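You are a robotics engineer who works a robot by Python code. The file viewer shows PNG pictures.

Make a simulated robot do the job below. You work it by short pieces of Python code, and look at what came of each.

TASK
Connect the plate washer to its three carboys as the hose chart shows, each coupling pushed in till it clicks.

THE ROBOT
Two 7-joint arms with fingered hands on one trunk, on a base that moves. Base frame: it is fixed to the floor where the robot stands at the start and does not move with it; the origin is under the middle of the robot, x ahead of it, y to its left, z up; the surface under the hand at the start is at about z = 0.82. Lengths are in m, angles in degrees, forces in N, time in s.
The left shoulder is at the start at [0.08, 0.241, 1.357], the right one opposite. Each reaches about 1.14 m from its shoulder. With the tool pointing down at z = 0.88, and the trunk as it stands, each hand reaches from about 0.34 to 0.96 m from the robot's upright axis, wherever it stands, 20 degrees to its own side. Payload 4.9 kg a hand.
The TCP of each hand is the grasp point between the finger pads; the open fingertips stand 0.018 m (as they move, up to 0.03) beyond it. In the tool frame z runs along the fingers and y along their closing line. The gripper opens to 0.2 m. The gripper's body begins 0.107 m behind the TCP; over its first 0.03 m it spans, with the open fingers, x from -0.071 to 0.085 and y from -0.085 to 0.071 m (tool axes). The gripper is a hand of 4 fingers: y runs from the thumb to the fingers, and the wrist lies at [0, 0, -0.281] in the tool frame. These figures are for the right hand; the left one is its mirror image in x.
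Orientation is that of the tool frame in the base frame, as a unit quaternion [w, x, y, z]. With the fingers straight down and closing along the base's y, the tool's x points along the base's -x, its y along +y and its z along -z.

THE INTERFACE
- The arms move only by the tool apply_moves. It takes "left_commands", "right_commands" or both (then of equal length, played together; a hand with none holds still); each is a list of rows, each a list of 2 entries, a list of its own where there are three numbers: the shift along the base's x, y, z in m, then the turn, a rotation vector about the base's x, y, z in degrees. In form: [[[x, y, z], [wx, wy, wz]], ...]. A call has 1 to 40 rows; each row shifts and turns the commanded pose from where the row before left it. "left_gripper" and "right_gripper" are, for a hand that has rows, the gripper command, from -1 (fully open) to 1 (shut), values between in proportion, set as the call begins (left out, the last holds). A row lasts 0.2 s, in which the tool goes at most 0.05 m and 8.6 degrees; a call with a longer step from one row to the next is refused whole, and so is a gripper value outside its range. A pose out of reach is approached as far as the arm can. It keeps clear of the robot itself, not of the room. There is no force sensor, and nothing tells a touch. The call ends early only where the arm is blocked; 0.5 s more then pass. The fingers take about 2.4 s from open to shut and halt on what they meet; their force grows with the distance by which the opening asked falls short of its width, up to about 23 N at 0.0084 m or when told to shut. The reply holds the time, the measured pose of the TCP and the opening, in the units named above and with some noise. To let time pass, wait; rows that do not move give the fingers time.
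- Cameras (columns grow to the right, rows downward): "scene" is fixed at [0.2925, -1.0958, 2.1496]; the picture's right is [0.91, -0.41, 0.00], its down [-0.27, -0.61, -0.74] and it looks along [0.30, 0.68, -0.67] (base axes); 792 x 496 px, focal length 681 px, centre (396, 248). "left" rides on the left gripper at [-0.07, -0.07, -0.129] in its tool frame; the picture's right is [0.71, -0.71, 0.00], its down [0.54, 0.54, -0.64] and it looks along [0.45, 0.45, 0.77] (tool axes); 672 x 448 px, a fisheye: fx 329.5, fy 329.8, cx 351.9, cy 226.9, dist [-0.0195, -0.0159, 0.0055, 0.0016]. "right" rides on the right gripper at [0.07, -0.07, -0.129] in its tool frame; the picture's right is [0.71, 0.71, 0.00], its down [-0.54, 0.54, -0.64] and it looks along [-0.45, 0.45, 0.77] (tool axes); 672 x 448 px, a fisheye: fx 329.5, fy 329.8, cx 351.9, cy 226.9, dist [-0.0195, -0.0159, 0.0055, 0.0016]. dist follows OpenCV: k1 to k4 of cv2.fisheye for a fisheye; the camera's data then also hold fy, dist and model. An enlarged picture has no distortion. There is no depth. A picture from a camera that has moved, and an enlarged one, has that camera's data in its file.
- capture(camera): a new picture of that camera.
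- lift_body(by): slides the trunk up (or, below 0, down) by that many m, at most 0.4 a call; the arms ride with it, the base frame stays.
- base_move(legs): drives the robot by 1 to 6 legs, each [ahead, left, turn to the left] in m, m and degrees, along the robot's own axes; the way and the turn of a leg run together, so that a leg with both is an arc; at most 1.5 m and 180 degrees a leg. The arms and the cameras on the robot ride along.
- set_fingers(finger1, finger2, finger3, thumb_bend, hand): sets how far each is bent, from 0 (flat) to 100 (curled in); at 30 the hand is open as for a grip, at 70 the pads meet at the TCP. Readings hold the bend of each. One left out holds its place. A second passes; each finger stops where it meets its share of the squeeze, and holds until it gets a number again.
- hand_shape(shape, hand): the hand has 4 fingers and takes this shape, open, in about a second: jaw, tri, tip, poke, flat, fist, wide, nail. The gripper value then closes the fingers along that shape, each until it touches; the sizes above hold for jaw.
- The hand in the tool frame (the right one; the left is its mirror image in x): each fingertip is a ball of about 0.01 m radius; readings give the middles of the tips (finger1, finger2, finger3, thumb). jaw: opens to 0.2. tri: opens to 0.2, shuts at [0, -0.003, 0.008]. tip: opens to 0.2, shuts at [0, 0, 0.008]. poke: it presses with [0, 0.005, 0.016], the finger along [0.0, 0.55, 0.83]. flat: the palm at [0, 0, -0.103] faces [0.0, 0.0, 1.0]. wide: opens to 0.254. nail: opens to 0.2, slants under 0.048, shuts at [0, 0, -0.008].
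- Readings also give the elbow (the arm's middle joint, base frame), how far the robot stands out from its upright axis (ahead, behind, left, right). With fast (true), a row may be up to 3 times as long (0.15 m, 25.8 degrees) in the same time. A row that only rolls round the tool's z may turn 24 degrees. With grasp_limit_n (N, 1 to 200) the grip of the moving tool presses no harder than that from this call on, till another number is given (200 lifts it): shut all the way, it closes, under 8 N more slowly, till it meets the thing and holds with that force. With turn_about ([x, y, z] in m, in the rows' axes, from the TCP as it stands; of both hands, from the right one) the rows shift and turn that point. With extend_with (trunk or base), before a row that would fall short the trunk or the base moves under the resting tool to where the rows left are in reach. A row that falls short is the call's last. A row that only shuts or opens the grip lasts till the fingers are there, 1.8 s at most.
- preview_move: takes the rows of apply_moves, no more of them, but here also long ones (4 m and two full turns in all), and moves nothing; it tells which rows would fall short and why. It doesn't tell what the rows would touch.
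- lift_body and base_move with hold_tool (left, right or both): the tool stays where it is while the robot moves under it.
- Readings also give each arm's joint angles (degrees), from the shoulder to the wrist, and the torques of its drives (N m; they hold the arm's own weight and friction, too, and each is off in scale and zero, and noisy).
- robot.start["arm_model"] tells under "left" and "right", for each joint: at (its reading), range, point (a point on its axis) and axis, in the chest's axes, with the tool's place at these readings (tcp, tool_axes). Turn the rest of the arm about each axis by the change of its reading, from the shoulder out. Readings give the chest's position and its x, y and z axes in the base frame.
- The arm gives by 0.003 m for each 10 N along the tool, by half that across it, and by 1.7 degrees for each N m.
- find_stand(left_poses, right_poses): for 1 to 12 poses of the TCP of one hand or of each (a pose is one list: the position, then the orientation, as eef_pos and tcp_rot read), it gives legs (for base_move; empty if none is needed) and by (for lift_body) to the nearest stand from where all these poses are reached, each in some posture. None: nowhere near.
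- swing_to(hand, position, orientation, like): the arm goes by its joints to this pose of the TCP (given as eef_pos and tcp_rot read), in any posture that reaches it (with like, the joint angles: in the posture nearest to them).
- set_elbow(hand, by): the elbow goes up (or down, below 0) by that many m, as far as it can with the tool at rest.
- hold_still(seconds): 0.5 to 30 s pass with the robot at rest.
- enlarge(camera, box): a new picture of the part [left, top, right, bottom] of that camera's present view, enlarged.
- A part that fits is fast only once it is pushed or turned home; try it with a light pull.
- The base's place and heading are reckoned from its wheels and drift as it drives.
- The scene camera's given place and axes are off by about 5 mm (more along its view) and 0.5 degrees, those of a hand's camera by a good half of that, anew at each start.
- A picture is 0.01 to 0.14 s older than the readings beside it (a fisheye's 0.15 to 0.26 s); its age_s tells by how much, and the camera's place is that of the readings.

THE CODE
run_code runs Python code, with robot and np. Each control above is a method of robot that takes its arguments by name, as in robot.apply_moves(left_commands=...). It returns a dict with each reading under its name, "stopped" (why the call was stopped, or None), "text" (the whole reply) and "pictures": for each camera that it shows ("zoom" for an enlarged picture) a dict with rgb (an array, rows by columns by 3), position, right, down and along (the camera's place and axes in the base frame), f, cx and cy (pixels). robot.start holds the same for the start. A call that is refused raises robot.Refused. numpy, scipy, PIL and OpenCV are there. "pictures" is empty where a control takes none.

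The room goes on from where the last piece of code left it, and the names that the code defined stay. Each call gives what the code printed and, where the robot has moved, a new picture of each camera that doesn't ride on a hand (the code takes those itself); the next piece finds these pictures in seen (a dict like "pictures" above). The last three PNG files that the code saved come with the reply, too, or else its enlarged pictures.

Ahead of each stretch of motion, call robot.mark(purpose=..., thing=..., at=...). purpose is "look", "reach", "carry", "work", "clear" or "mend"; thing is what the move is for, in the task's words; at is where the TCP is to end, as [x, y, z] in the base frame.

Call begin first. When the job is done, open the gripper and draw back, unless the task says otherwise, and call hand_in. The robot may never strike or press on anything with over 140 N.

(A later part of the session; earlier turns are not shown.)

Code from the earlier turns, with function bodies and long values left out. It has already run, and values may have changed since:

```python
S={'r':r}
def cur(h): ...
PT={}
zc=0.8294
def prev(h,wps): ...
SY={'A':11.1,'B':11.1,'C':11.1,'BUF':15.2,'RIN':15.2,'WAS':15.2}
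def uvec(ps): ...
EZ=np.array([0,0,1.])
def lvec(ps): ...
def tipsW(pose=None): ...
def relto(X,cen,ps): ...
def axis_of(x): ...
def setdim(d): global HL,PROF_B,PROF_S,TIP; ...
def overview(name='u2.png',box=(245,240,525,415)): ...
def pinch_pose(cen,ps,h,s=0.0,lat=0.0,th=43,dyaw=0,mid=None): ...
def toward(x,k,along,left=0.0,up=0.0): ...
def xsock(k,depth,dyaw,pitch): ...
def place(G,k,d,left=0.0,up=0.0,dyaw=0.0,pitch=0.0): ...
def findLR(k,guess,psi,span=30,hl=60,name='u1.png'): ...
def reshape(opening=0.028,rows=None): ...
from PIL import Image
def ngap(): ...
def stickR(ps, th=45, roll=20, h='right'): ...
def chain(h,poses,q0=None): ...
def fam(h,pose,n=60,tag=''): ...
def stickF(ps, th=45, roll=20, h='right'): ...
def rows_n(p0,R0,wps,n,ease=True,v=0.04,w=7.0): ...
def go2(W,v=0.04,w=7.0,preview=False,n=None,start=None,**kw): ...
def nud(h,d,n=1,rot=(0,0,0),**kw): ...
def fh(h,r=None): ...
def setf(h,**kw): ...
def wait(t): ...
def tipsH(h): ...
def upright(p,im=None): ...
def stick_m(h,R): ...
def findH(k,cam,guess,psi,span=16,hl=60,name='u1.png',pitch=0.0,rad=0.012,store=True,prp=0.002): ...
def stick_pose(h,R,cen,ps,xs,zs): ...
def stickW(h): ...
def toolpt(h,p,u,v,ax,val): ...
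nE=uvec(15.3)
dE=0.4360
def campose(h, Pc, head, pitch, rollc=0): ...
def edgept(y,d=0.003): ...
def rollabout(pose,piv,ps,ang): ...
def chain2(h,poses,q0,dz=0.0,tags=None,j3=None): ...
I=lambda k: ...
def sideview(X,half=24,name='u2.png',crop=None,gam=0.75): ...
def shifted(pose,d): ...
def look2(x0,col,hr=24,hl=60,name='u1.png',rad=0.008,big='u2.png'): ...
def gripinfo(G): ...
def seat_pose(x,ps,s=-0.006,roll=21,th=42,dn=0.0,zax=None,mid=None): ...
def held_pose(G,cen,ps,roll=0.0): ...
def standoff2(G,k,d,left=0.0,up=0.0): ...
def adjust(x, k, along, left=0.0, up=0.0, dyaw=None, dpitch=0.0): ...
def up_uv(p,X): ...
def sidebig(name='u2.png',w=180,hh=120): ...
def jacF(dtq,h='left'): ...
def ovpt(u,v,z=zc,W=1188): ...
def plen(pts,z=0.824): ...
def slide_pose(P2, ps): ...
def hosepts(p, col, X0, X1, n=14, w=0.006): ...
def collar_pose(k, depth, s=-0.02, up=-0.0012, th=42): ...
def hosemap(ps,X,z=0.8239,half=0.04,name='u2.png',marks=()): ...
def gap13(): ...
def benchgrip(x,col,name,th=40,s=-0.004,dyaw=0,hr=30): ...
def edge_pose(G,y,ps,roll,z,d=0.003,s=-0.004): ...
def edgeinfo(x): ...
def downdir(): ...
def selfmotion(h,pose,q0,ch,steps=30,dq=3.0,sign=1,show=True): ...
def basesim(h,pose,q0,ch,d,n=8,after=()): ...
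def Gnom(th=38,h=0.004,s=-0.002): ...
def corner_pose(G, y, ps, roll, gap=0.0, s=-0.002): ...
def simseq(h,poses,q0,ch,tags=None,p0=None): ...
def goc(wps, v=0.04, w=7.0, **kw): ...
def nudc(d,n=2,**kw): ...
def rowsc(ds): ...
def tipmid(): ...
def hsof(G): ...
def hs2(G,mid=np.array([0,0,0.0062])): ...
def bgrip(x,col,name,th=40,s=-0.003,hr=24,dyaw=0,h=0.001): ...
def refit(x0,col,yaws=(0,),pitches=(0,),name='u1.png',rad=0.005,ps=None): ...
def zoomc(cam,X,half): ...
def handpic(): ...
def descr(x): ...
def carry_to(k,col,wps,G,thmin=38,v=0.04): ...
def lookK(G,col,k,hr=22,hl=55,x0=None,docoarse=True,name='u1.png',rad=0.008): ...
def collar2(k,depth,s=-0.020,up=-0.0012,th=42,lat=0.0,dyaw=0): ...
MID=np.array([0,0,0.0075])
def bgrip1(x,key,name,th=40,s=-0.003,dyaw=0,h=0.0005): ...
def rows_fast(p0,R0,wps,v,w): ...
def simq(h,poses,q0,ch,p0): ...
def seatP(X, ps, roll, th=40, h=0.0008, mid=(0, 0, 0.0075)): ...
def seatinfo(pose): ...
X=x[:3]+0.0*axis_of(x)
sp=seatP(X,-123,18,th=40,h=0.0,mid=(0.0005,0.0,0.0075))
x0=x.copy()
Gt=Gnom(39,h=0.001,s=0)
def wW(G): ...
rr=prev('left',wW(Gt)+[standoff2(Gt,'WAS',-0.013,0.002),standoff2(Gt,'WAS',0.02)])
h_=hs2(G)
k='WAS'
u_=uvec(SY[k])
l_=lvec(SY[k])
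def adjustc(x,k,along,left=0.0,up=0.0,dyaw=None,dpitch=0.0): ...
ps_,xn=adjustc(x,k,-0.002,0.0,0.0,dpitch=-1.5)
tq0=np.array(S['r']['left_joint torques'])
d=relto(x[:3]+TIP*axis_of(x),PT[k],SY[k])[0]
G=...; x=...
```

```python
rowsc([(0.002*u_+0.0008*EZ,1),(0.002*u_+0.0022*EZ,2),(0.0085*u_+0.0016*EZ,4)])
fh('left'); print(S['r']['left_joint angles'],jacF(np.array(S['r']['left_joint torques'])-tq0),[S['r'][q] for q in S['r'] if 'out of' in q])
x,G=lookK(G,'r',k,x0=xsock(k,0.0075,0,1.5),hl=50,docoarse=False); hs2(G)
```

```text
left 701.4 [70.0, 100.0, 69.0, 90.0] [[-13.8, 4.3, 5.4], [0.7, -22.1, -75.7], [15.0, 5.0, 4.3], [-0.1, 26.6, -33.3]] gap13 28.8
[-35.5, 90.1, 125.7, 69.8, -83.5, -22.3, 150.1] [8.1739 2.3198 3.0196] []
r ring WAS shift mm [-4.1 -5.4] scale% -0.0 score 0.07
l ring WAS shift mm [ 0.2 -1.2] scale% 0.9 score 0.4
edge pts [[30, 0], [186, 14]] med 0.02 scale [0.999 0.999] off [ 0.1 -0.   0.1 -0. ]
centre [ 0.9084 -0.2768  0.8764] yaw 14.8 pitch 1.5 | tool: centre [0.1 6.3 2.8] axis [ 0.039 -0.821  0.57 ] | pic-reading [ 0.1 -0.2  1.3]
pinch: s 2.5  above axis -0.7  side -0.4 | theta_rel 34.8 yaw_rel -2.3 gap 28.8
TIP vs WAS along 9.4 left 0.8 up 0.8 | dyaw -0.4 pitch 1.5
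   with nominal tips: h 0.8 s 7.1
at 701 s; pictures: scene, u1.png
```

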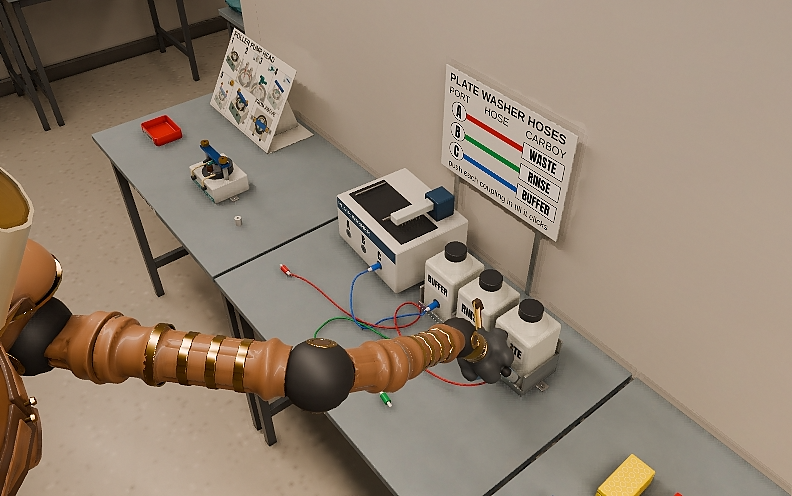

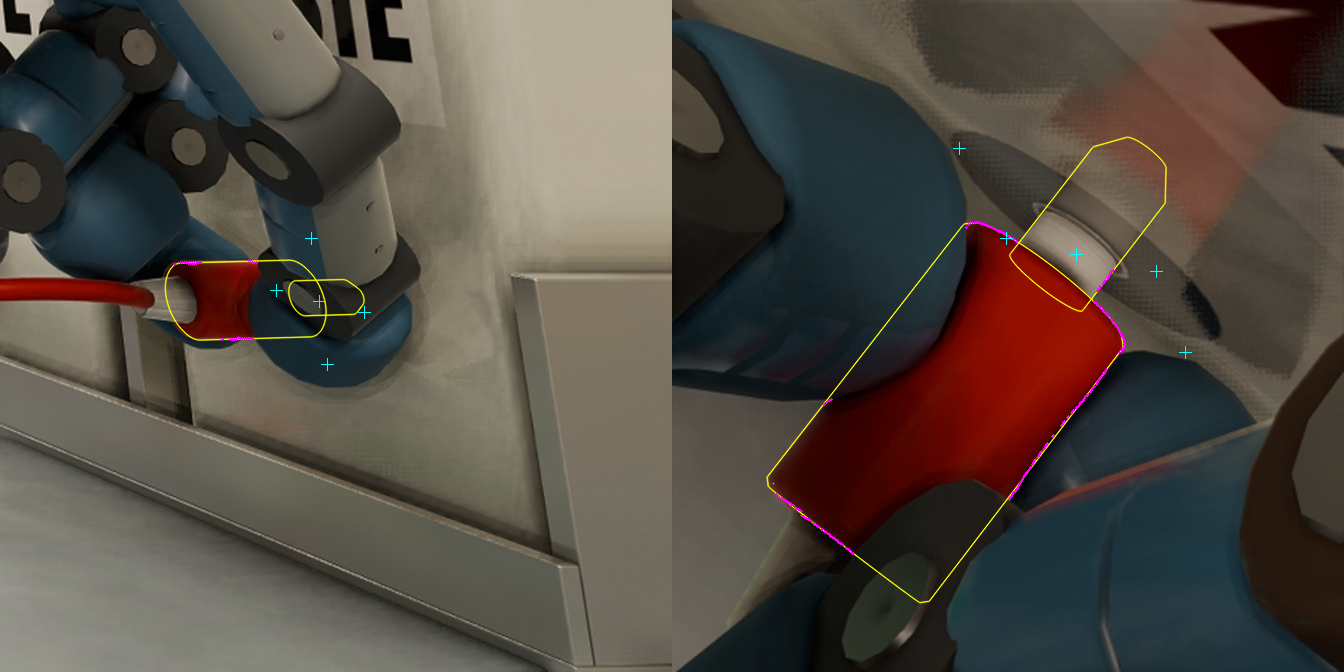

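```python
rowsc([(-0.0055*u_-0.0015*EZ-0.0005*l_,2)])
print(jacF(np.array(S['r']['left_joint torques'])-tq0))
robot.mark(purpose='reach',thing='collar of the red coupling in WASTE',at=collar2(k,0.008)[0].tolist())
setf('left',finger1=66.3,finger3=66.3)
T=relto(tipsW(),PT[k]+(0.008-TIP)*u_,SY[k]); print(T)
S['cmd']=cur('left'); cp=collar2(k,0.0082,s=-0.0195,lat=(T[0,1]+T[2,1])/2000)
goc([cp],v=0.007,w=3)
print(relto(tipsW(),PT[k]+(0.008-TIP)*u_,SY[k]),S['r']['left_joint angles'])
x,G=lookK(G,'r',k,x0=xsock(k,0.008,0,0),hl=50,docoarse=False)
```

```text
[ 1.6545 -0.2615  2.0966]
left 703.6 [66.0, 100.0, 66.0, 92.0] [[-20.1, -0.5, 8.2], [0.1, -20.5, -76.1], [20.0, -0.5, 8.5], [-0.8, 27.4, -32.9]] gap13 40.1
[[  6.9  20.3  -1.7]
 [-26.8  -1.5  77.7]
 [  8.4 -19.8  -2.2]
 [-39.4  -0.7  14.4]]
[[-19.5  22.   -1.4]
 [-61.1   2.2  75.4]
 [-19.3 -18.1  -1.5]
 [-67.7   2.8  10.6]] [-43.4, 86.6, 120.5, 80.2, -53.2, -24.2, 127.3]
r ring WAS shift mm [ 1.6 -0.5] scale% 0.9 score 0.69
l ring WAS shift mm [-0.8 -0.1] scale% -1.0 score 0.69
edge pts [[25, 1], [390, 15]] med 0.04 scale [1.    0.995] off [-0.   0.  -0.1  0. ]
centre [ 0.9076 -0.2775  0.8761] yaw 14.1 pitch -0.2 | tool: centre [  0.2 -15.2  20.1] axis [ 0.021 -0.741  0.671] | pic-reading [ 1.2 -1.1  0.2]
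pinch: s -18.8  above axis -1.2  side -0.1 | theta_rel 42.2 yaw_rel -1.2 gap 40.1
TIP vs WAS along 8.3 left -0.1 up -0.3 | dyaw -1.1 pitch -0.2
at 705 s; pictures: scene, u1.png
```

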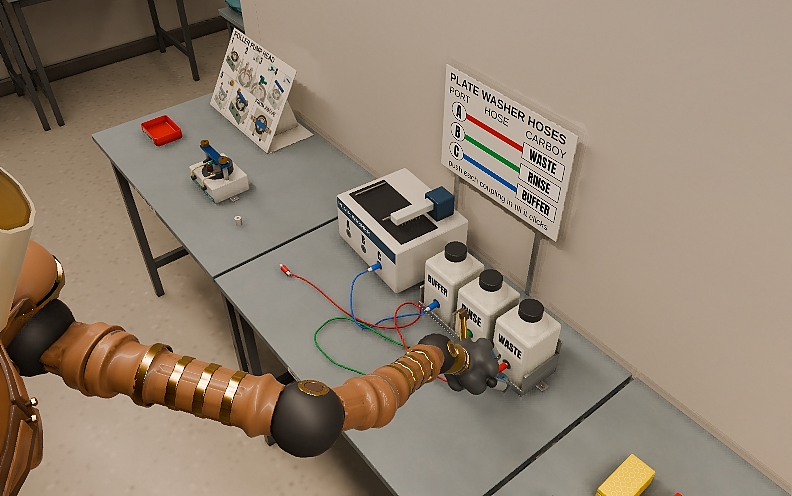

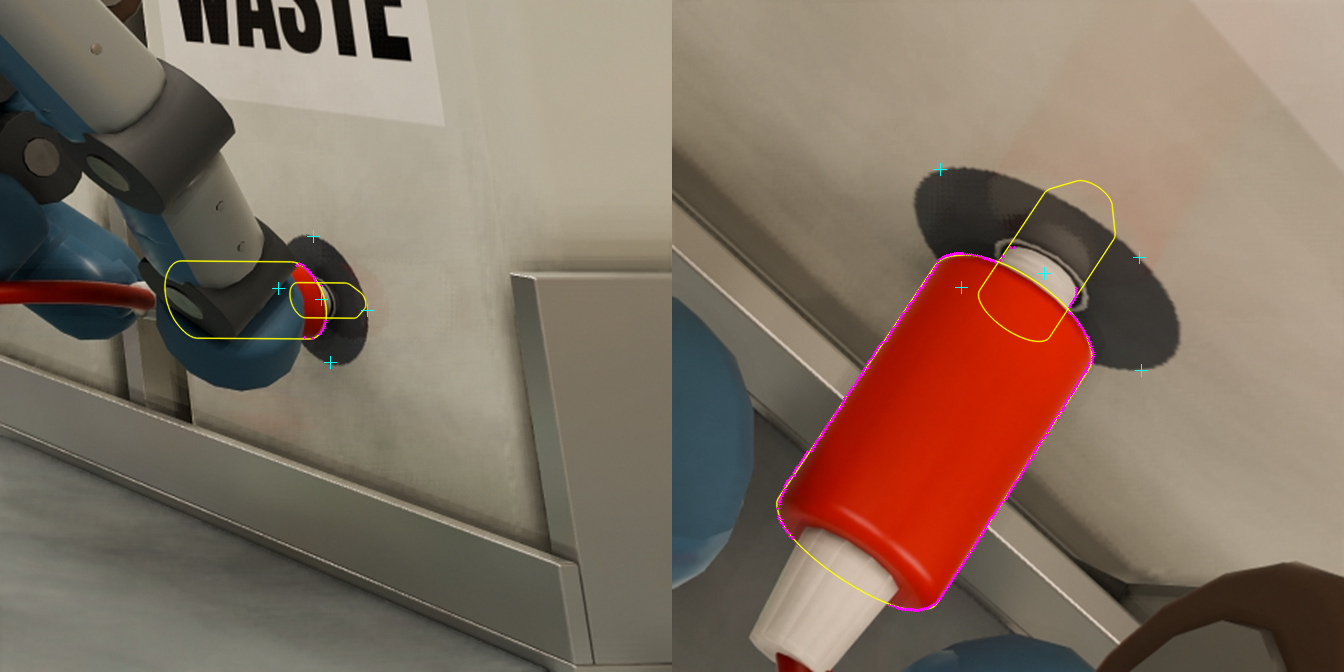

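```python
nudc(-0.0015*EZ,1)
tq0=np.array(S['r']['left_joint torques'])
setf('left',finger1=90,finger3=90)
print(relto(tipsW(),PT[k]+(0.008-TIP)*u_,SY[k])[[0,2]],jacF(np.array(S['r']['left_joint torques'])-tq0))
robot.mark(purpose='work',thing='red coupling into WASTE',at=(cur('left')[0]+0.008*u_).tolist())
rowsc([(0.010*u_+0.0016*EZ,4),(0.0095*u_+0.0022*EZ,4)])
fh('left'); print(relto(tipsW(),PT[k]+(0.008-TIP)*u_,SY[k])[[0,2]],jacF(np.array(S['r']['left_joint torques'])-tq0),S['r']['left_joint angles'])
x,G=lookK(G,'r',k,x0=xsock(k,0.012,0,0),hl=50,docoarse=False); sidebig()
```

```text
left 707.4 [71.0, 100.0, 71.0, 93.0] [[-11.7, -1.8, 4.6], [0.5, -21.3, -76.2], [11.2, -1.4, 4.2], [1.1, 26.9, -32.1]] gap13 22.9
[[-20.1  13.8  -0.5]
 [-20.7  -9.1  -0.5]] [-1.7676 -0.7071  0.0724]
left 709.5 [71.0, 100.0, 71.0, 93.0] [[-9.9, 6.0, 2.8], [0.2, -21.0, -76.7], [10.3, 5.5, 3.6], [0.6, 27.2, -33.3]] gap13 20.2
[[-13.9  10.6   0.5]
 [-12.9  -9.6   0.3]] [20.8244  4.5988 -0.8697] [-40.9, 87.3, 121.8, 76.9, -57.7, -22.8, 129.7]
r ring WAS shift mm [-2.2 -2.7] scale% 1.3 score 0.69
l ring WAS shift mm [-0.1 -1.2] scale% -0.6 score 0.44
edge pts [[34, 0], [296, 0]] med 0.02 scale [1.007 0.995] off [ 0.3 -0.2  0.5 -0.2]
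centre [ 0.9122 -0.2754  0.8768] yaw 12.9 pitch -1.3 | tool: centre [-0.3 -8.8 14.5] axis [ 0.042 -0.731  0.681] | pic-reading [ 0.4  0.4 -1.1]
pinch: s -18.3  above axis -1.6  side -1.3 | theta_rel 42.9 yaw_rel -2.4 gap 20.2
TIP vs WAS along 13.4 left 0.2 up -0.0 | dyaw -2.3 pitch -1.3
at 710 s; pictures: scene, u1.png, u2.png
```

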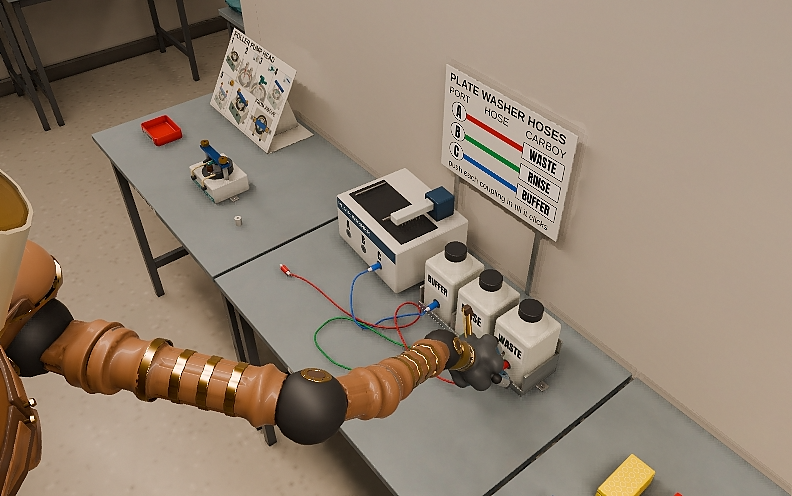

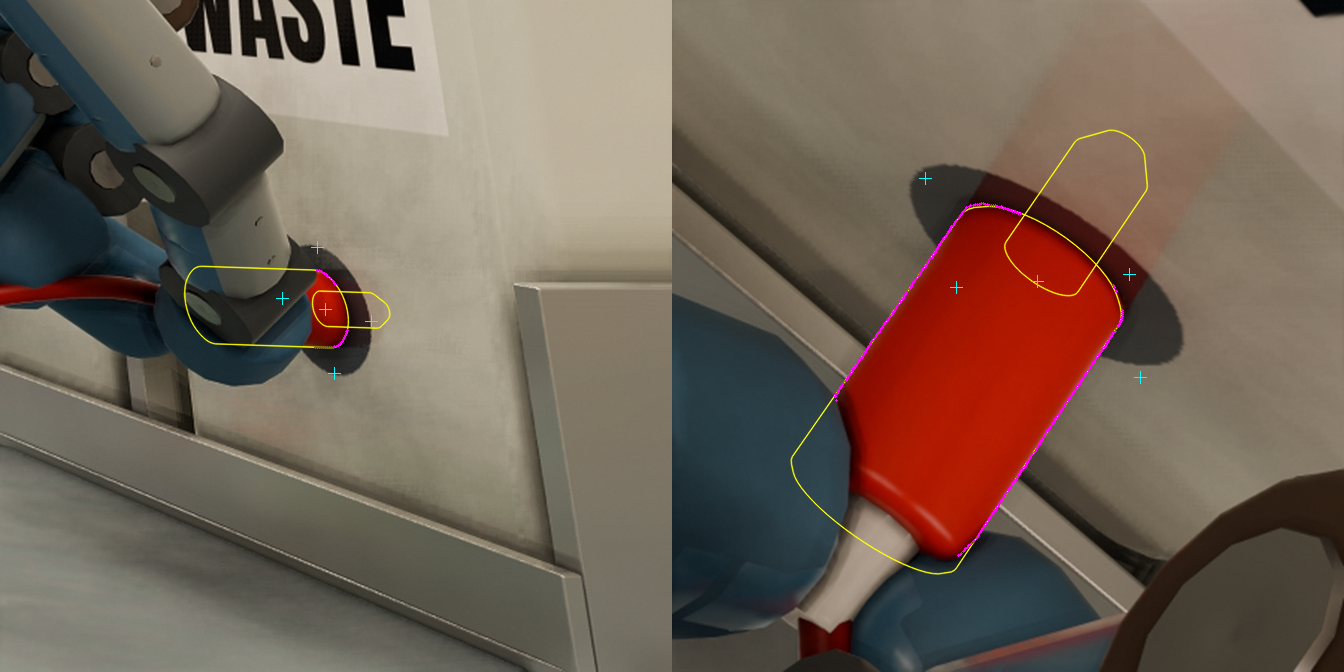

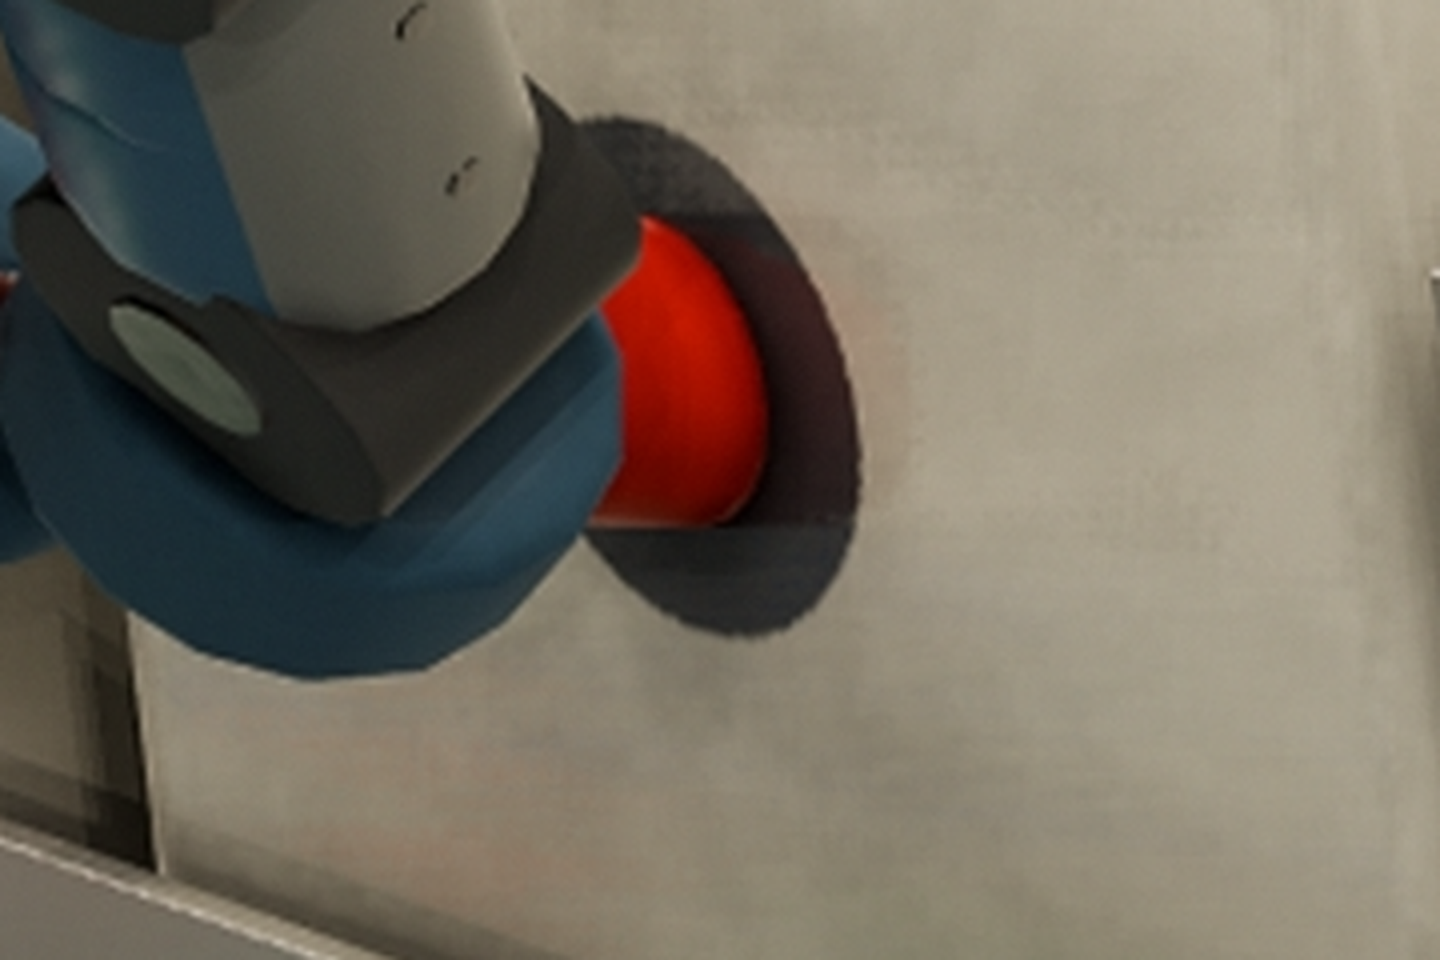

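```python
robot.mark(purpose='work',thing='red coupling in WASTE, pressed and tried with a light pull',at=(cur('left')[0]-0.008*u_).tolist())
rowsc([(0.0015*u_+0.0002*EZ,1),(np.zeros(3),2),(-0.0215*u_-0.004*EZ,5)])
fh('left'); print(relto(tipsW(),PT[k]+(0.0128-TIP)*u_,SY[k])[[0,2]],jacF(np.array(S['r']['left_joint torques'])-tq0))
x,G=lookK(G,'r',k,x0=xsock(k,0.0128,0,0),hl=50,docoarse=False)
overview('u3.png',box=(255,255,535,430))
```

```text
left 711.6 [71.0, 100.0, 71.0, 93.0] [[-10.8, -0.6, 4.1], [0.2, -20.2, -76.0], [12.1, -0.9, 4.5], [0.2, 26.4, -32.2]] gap13 22.9
[[-24.3  11.8   1.1]
 [-23.8 -11.1   1. ]] [-2.2176 -0.8436 -0.7098]
r ring WAS shift mm [3.9 0.4] scale% 0.7 score 0.67
l ring WAS shift mm [-2.1  1. ] scale% 0.3 score 0.45
edge pts [[45, 0], [320, 0]] med 0.02 scale [1.006 1.01 ] off [-0.5  0.5 -0.8  0.2]
centre [ 0.9112 -0.2765  0.8765] yaw 13.1 pitch -1.1 | tool: centre [  1.9 -17.4  20.2] axis [ 0.038 -0.729  0.684] | pic-reading [-0.   1.4 -0.1]
pinch: s -23.1  above axis 0.3  side 0.3 | theta_rel 43.2 yaw_rel -2.2 gap 22.9
TIP vs WAS along 12.1 left -0.4 up -0.3 | dyaw -2.1 pitch -1.1
at 712 s; pictures: scene, u1.png, u3.png
```

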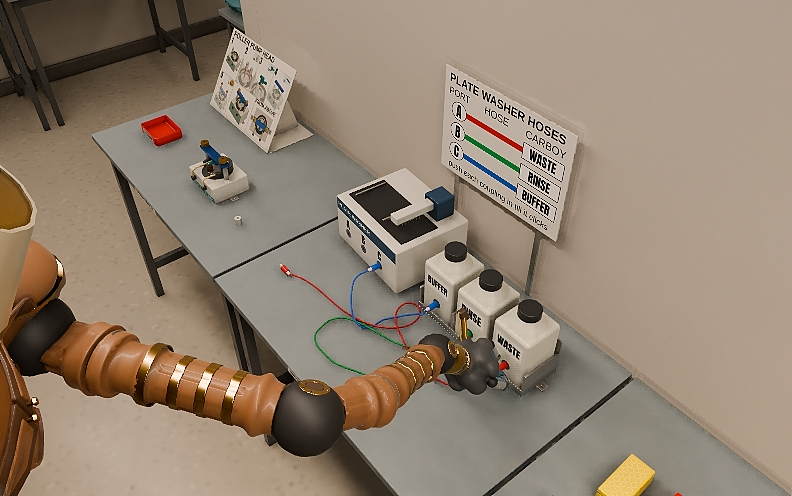

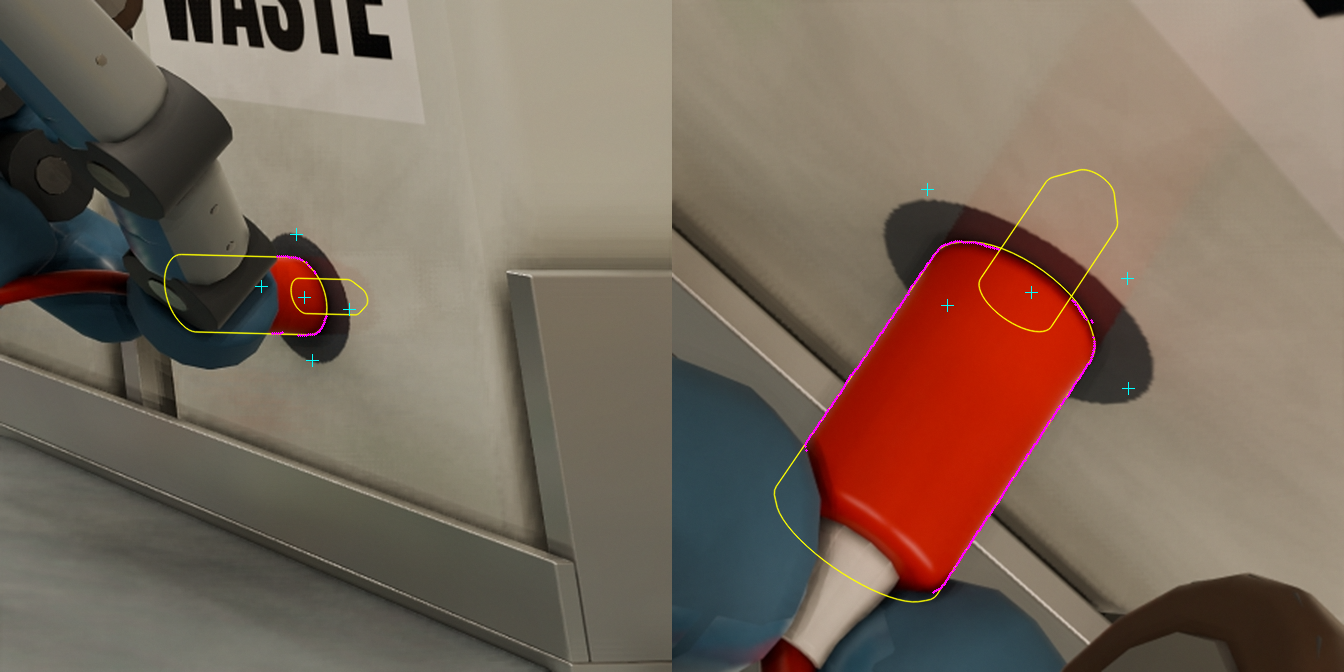

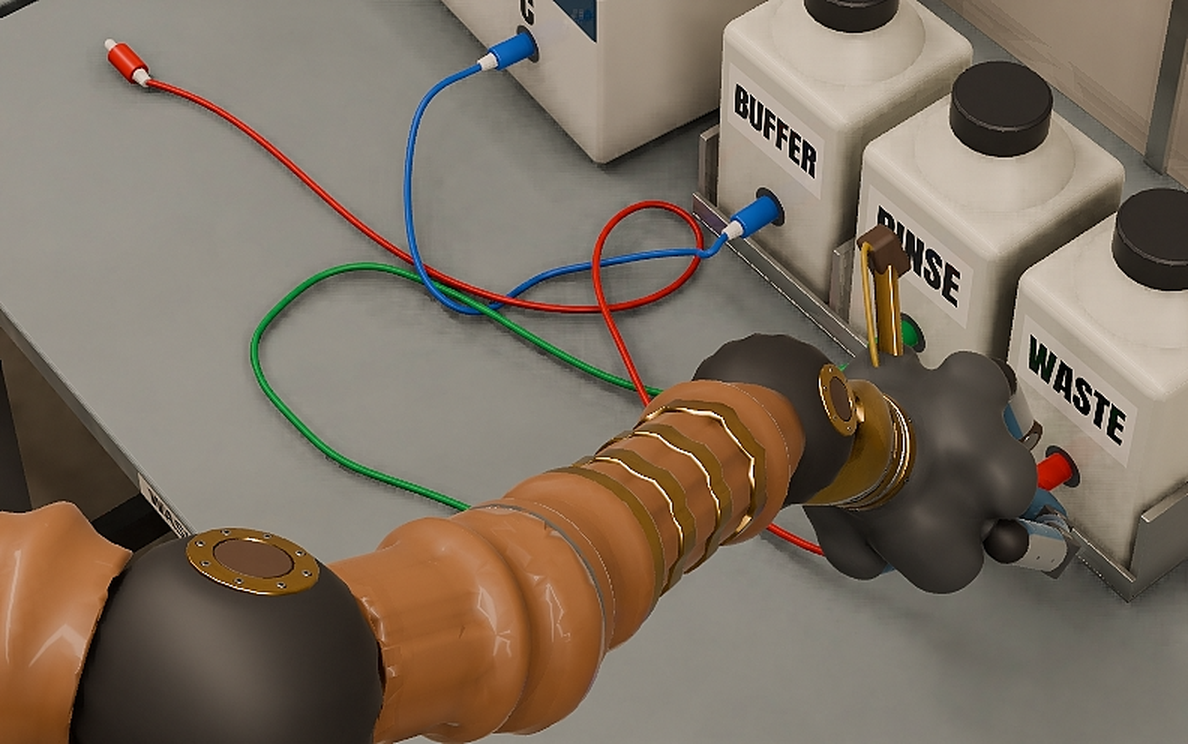

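```python
p0,R0=cur('left'); c=ovpt(0,0) if 0 else np.array([0.635,-0.222,zc])
hov=pinch_pose(c,-84,0.022,s=-0.003,th=39,mid=MID)
w1=(p0-0.012*u_+0.03*EZ,R0); w2=pinch_pose([0.76,-0.29],-30,0.085,th=40,mid=MID); w3=pinch_pose(c,-80,0.045,th=39,mid=MID)
robot.mark(purpose='clear',thing='red coupling in WASTE',at=w1[0].tolist())
setf('left',finger1=66,finger3=66)
robot.mark(purpose='reach',thing='green coupling for port B',at=hov[0].tolist())
S['cmd']=cur('left'); goc([w1,w2,w3,hov],v=0.04,w=7.5); fh('left'); print(S['r']['left_joint angles'])
x=findH('g1','left',c[:2],-82,span=12,hl=65,name='u1.png',rad=0.012)
print(relto(tipsW(),x[:3],np.degrees(x[3])))
p=zoomc('right',PT['WAS']-0.02*u_+0.03*l_,35); Image.fromarray(upright(p)[150:520]).resize((1344,740),Image.LANCZOS).save('u2.png')
overview('u3.png',box=(255,255,535,430))
```

```text
left 712.9 [66.0, 100.0, 66.0, 92.0] [[-20.1, -0.2, 8.4], [0.5, -20.8, -77.4], [19.1, -0.7, 8.4], [-0.7, 27.0, -33.9]] gap13 39.2
left 716.8 [66.0, 100.0, 66.0, 92.0] [[-20.1, -0.2, 8.4], [0.5, -20.8, -77.4], [19.7, 0.5, 7.9], [0.3, 26.8, -33.2]] gap13 39.8
[-26.2, 74.0, 109.3, 90.2, -56.1, -107.0, 25.7]
edge pts [[194, 77]] med 0.01 scale [0.987] off [-0. -0.]
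g1 left [ 0.6407 -0.2158  0.829 ] [-83.8   0. ]
[[  2.9  15.   22. ]
 [-35.4  -5.1 101.6]
 [  1.7 -24.8  22. ]
 [-44.5  -4.9  37.3]]
at 717 s; pictures: scene, u1.png, u2.png, u3.png
```

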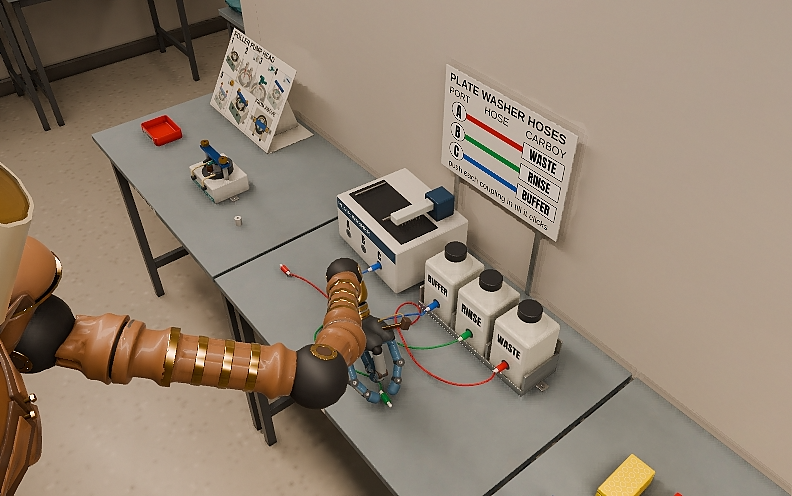

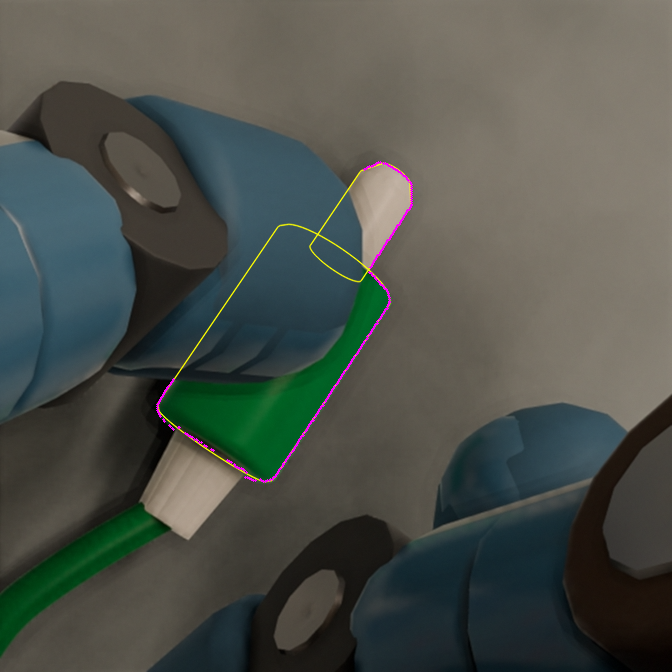

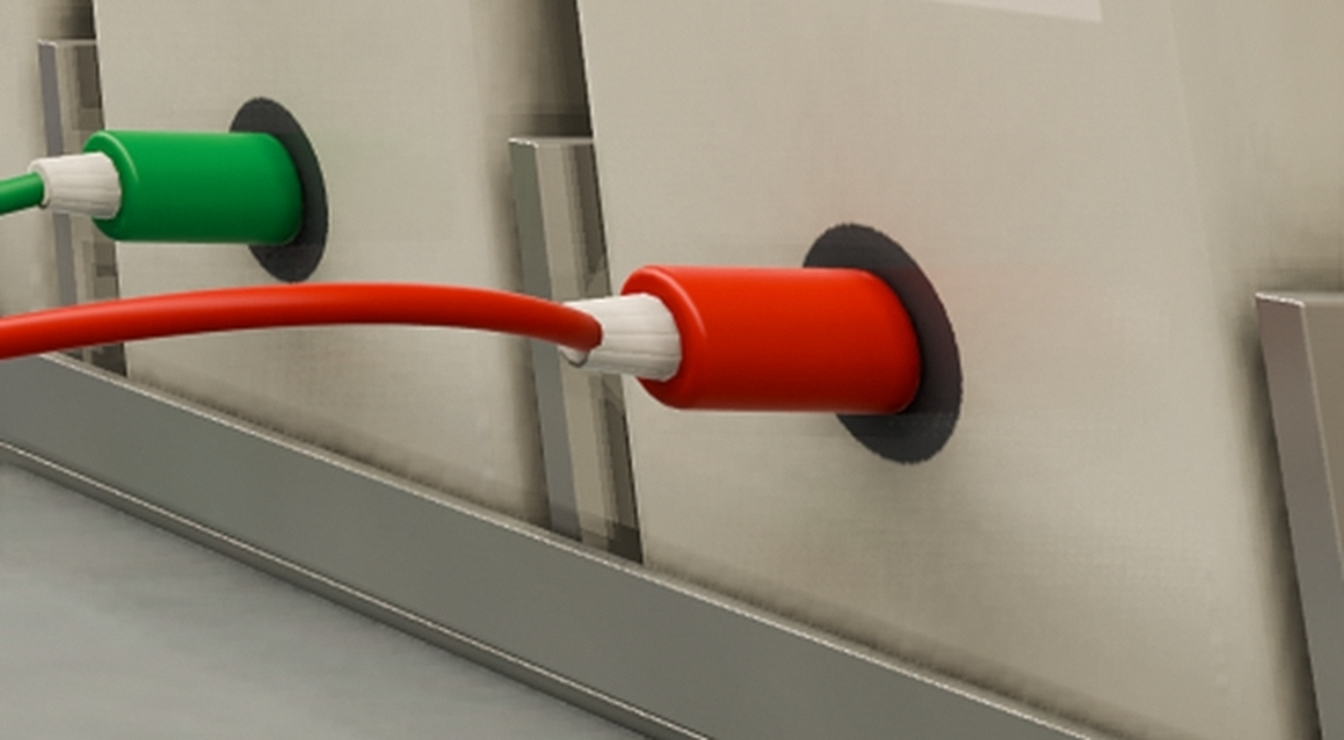

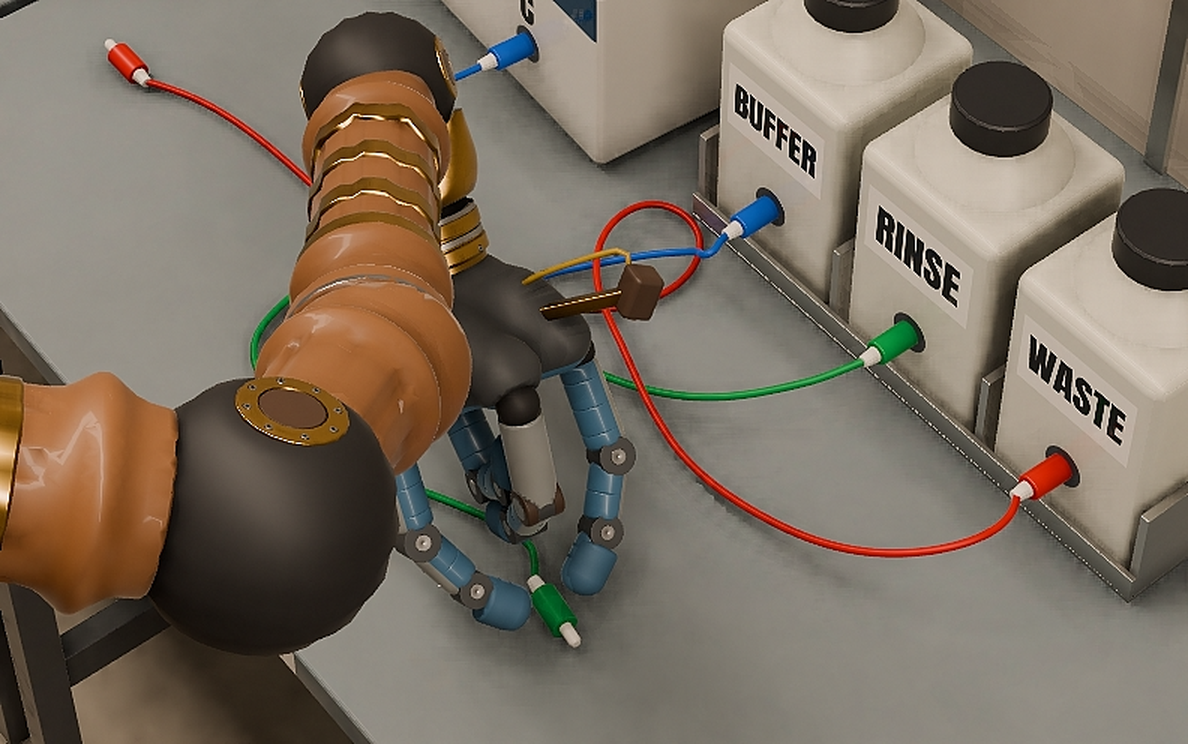

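```python
S['lp0']=handpic()
x,G=bgrip1(x,'g1','green coupling for port B',th=39,s=-0.002,dyaw=0)
print(S['r']['left_joint angles'])
```

```text
tips [11.2741 11.4571] lag [-0.5 -1.7  2.3] [ 3.3 -0.6 -6.9] [-23.9, 75.2, 112.8, 87.2, -58.1, -102.8, 25.1]
left 719.8 [69.0, 100.0, 69.0, 92.0] [[-15.0, -0.1, 6.1], [-0.4, -20.8, -78.7], [14.9, 0.3, 6.3], [0.4, 27.3, -33.1]] gap13 29.9
tips [9.7922 9.4695] lag [-0.1 -1.6  0. ]
edge pts [[206, 105]] med 0.05 scale [0.991] off [ 0. -0.]
g1 left [ 0.6422 -0.2157  0.829 ] [-84.3   0. ]
centre [ 0.6422 -0.2157  0.829 ] yaw -84.3 pitch 0.0 | tool: centre [-0.6  1.2 10.5] axis [ 0.008 -0.775  0.632] | pic-reading [1.2 0.4 1.9]
pinch: s -1.8  above axis 4.0  side -0.5 | theta_rel 39.2 yaw_rel -0.5 gap 29.9
   with nominal tips: h 4.1 s -1.8
[-23.9, 75.2, 112.8, 87.2, -58.1, -102.8, 25.1]
at 720 s; pictures: scene, u1.png
```

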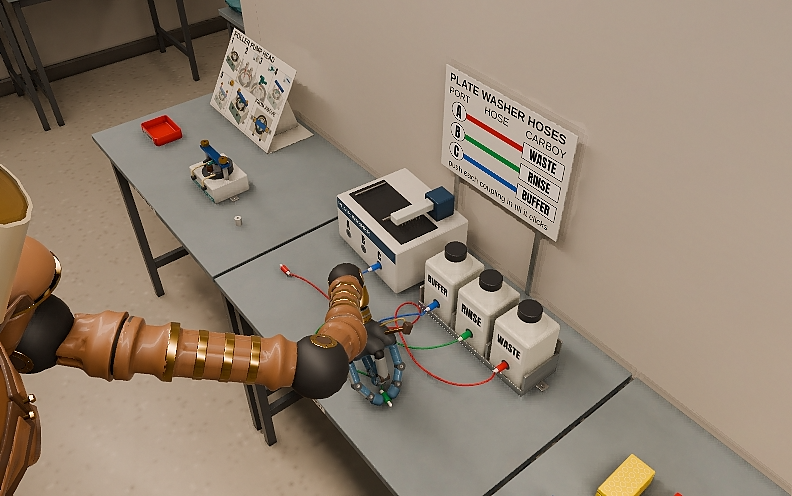

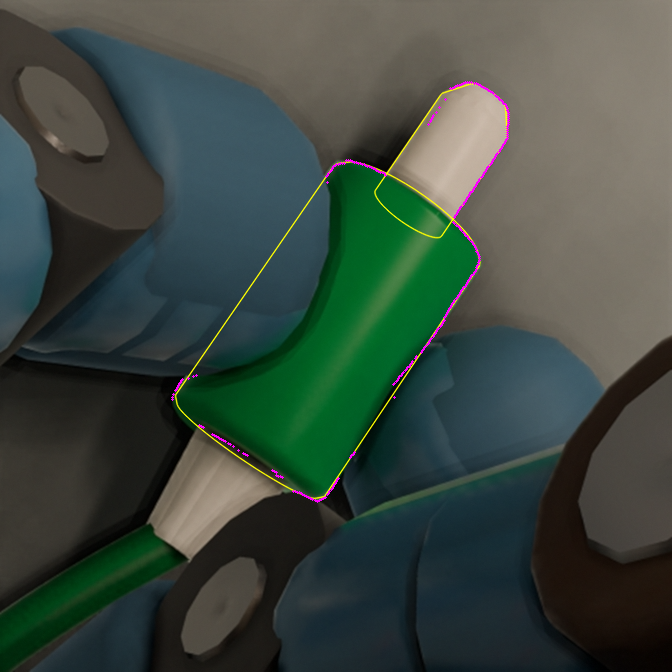

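```python
X=edgept(-0.232,0.0025); X[2]=0.8279
p0,R0=S['cmd']
w0=(p0+0.009*EZ+np.array([-0.01,-0.002,0]),R0)
wa=seatP(np.r_[0.565,-0.232,0.840],-103,7,th=39,h=0.003); wb=seatP(X+0.004*EZ+0.004*nE,-115,17,th=39,h=0.004); wc=seatP(X,-116,18,th=39,h=0.0003)
for w_ in (wb,wc): seatinfo(w_)
rr=prev('left',[w0,wa,wb,wc])
if 'every row' in rr['text']:
    robot.mark(purpose='carry',thing='green coupling for port B, to the bench edge for a deeper grip',at=wc[0].tolist())
    goc([w0,wa,wb,wc],v=0.022,w=6); fh('left'); print((cur('left')[0]-S['cmd'][0])*1000,S['r']['left_joint angles'])
    robot.mark(purpose='work',thing='green coupling, eased deeper into the pinch at the bench edge',at=wc[0].tolist())
    setf('left',finger1=66.8,finger3=66.8); print((cur('left')[0]-S['cmd'][0])*1000)
    x0=np.r_[X+0.002*uvec(-116),np.radians(-116),0]
    S['zright']=zoomc('right',x0[:3],20); S['zleft']=zoomc('left',x0[:3],55)
    x,G=refit(x0,'g',yaws=(-14,-7,0,7,14),pitches=(0,),rad=0.007); q=edgeinfo(x); hs2(G,np.array([tipmid()[0],0,0.0077])); print(relto(tipsW(),x[:3],np.degrees(x[3])),'centre inside',(nE@x[:3]-dE)*1000)
```

```text
tips inside [16.8 -4.8] heights [19.7 10.6]
tips inside [13.4 -7.7] heights [12.4  2.8]
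every row is in reach
left fingertips at the last pose, as now bent (base frame): [[0.532, -0.237, 0.833], [0.512, -0.188, 0.903], [0.506, -0.225, 0.824], [0.535, -0.188, 0.841]]
left 722.3 [67.0, 100.0, 72.0, 93.0] [[-19.6, 2.4, 8.1], [0.3, -22.1, -78.4], [9.4, 0.4, 3.0], [0.7, 27.4, -32.6]] gap13 29.5
[-0.3476 -0.2724  3.3714] [-25.2, 79.6, 122.0, 100.8, -70.4, -103.8, -26.0]
left 724.4 [66.0, 100.0, 66.0, 93.0] [[-20.1, 0.3, 8.0], [0.2, -21.3, -78.7], [20.1, 0.5, 7.7], [-0.1, 27.7, -32.7]] gap13 40.2
[-1.3476 -1.5724 -0.1286]
edge pts [[71, 35], [321, 129]] med 0.04 scale [1.008 1.009] off [ 0.7  0.2 -0.9  0.2]
centre [ 0.521  -0.2335  0.8281] yaw -124.8 pitch 0.6 | tool: centre [-2.4  1.1  7.5] axis [ 0.145 -0.804  0.576] | pic-reading [1.6 0.3 0.1]
pinch: s 1.1  above axis 0.2  side -2.3 | theta_rel 35.6 yaw_rel -8.4 gap 40.2
axis at pinch: inside edge 3.1 height -1.2 | tips inside [ 15.2 -13.4] heights [ 4.3 75.1 -8.  11.8]
   with nominal tips: h 0.5 s 1.4
[[ -0.5  15.5   5.6]
 [-30.8 -34.1  76.3]
 [  5.2 -22.3  -6.7]
 [-43.1 -15.   13.1]] centre inside 4.888262435160218
at 724 s; pictures: scene, u1.png
```

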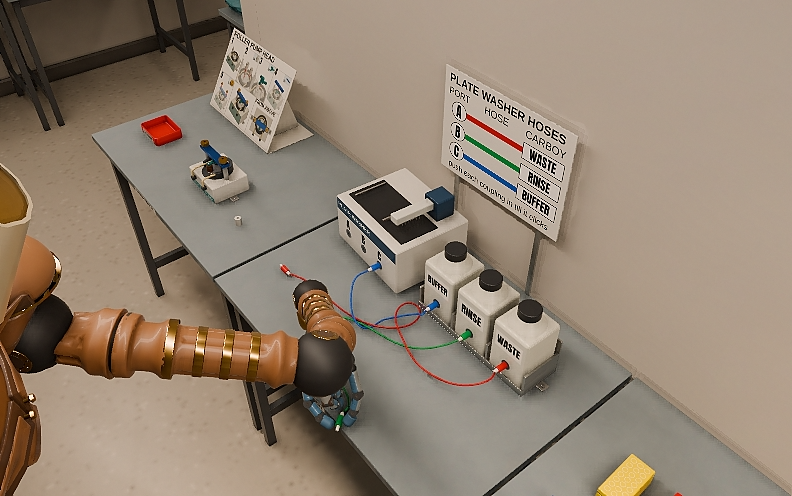

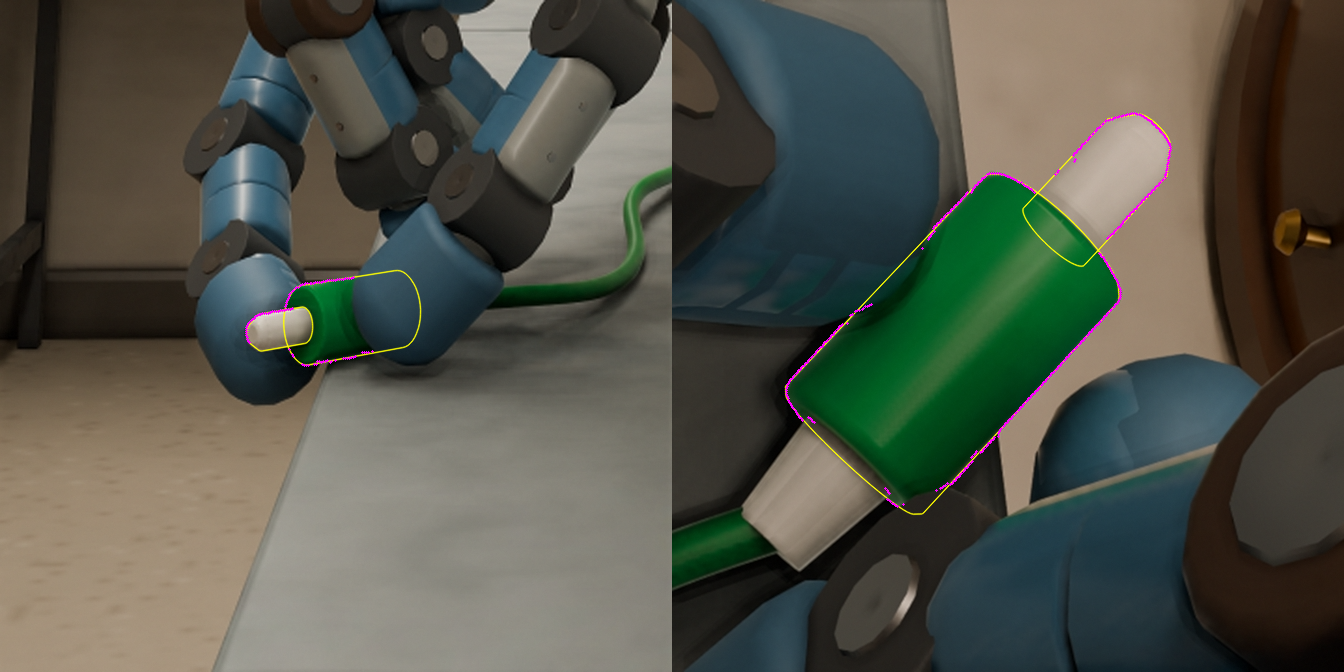

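```python
xs=x.copy()
Gt=Gnom(37,h=0.001,s=0.001)
def wB(G): return [held_pose(G,[0.59,-0.245,0.868],-84,5),held_pose(G,[0.68,-0.15,0.915],-38),held_pose(G,[0.705,0.0,0.93],8),held_pose(G,[0.69,0.14,0.925],22),held_pose(G,[0.70,0.215,0.892],13)]
q0=np.array(S['r']['left_joint angles']); cpos=np.array(S['r']['chest position']); pose=cur('left')
simseq('left',wB(Gt)+[standoff2(Gt,'B',-0.013),standoff2(Gt,'B',0.02),standoff2(Gt,'A',0.02)],q0,cpos,None,pose)
pr=cur('right'); cam=S['fullright']['position']; print(cam,pr[0],S['r']['right_joint angles'],S['r']['right_elbow'])
OBS=(pr[0]+np.array([0.68,-0.56,1.06])-cam,pr[1])
simseq('right',[OBS],S['r']['right_joint angles'],cpos,None,pr); print('right TCP',OBS[0],'wrist',OBS[0]-0.281*OBS[1][:,2],'tips',OBS[0]+np.array(S['r']['right_fingertips'])@OBS[1].T)
go2({'left':[shifted(pose,0.016*EZ)]+wB(Gt)+[standoff2(Gt,'B',-0.013)],'right':[shifted(pr,np.array([0,0.01,0.02])),shifted(pr,np.array([-0.01,0.08,0.07])),OBS]},v=0.045,w=7.8,preview=True);
```

```text
0 [-27.  89. 124. 104. -66. -93.  11.] err 0.0000 elbow [ 0.45 -0.41  1.33]
    1 [-22.  97. 126. 107. -55. -78.  44.] err 0.0000 elbow [ 0.47 -0.37  1.39]
    2 [-18. 102. 128. 108. -43. -53.  71.] err 0.0000 elbow [ 0.47 -0.34  1.42]
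    3 [ -6. 100. 127. 100. -45. -48.  80.] err 0.0000 elbow [ 0.49 -0.25  1.41]
    4 [  5.  93. 126.  87. -50. -54.  77.] err 0.0000 elbow [ 0.48 -0.16  1.36]
    5 [  8.  91. 126.  79. -52. -53.  79.] err 0.0000 elbow [ 0.48 -0.14  1.34]
    6 [  9.  89. 126.  72. -56. -50.  85.] err 0.0000 elbow [ 0.48 -0.13  1.33]
    7 [ 18.  87. 123.  61. -60. -52.  88.] err 0.0000 elbow [ 0.45 -0.06  1.31]
    margin 13.1
[ 0.7198 -0.7935  0.956 ] [ 0.6861 -0.6365  0.9828] [47.9, 57.0, -73.7, 71.1, 115.5, -85.9, -130.5] [0.329, -0.9719, 1.1253]
    0 [  35.   60.  -74.   88.  111.  -68. -106.] err 0.0000 elbow [ 0.39 -0.91  1.14]
    margin 31.9
right TCP [ 0.6463 -0.403   1.0868] wrist [ 0.6971 -0.6464  1.2176] tips [[ 0.6266 -0.4103  1.0639]
 [ 0.6716 -0.4576  1.0985]
 [ 0.6426 -0.4912  1.1084]
 [ 0.6348 -0.419   1.109 ]]
25 every row is in reach
left fingertips at the last pose, as now bent (base frame): [[0.725, 0.247, 0.876], [0.695, 0.22, 0.958], [0.733, 0.208, 0.876], [0.683, 0.218, 0.892]]
right fingertips at the last pose, as now bent (base frame): [[0.626, -0.409, 1.064], [0.672, -0.457, 1.099], [0.643, -0.491, 1.109], [0.635, -0.418, 1.11]]
at 724 s; pictures: scene
```

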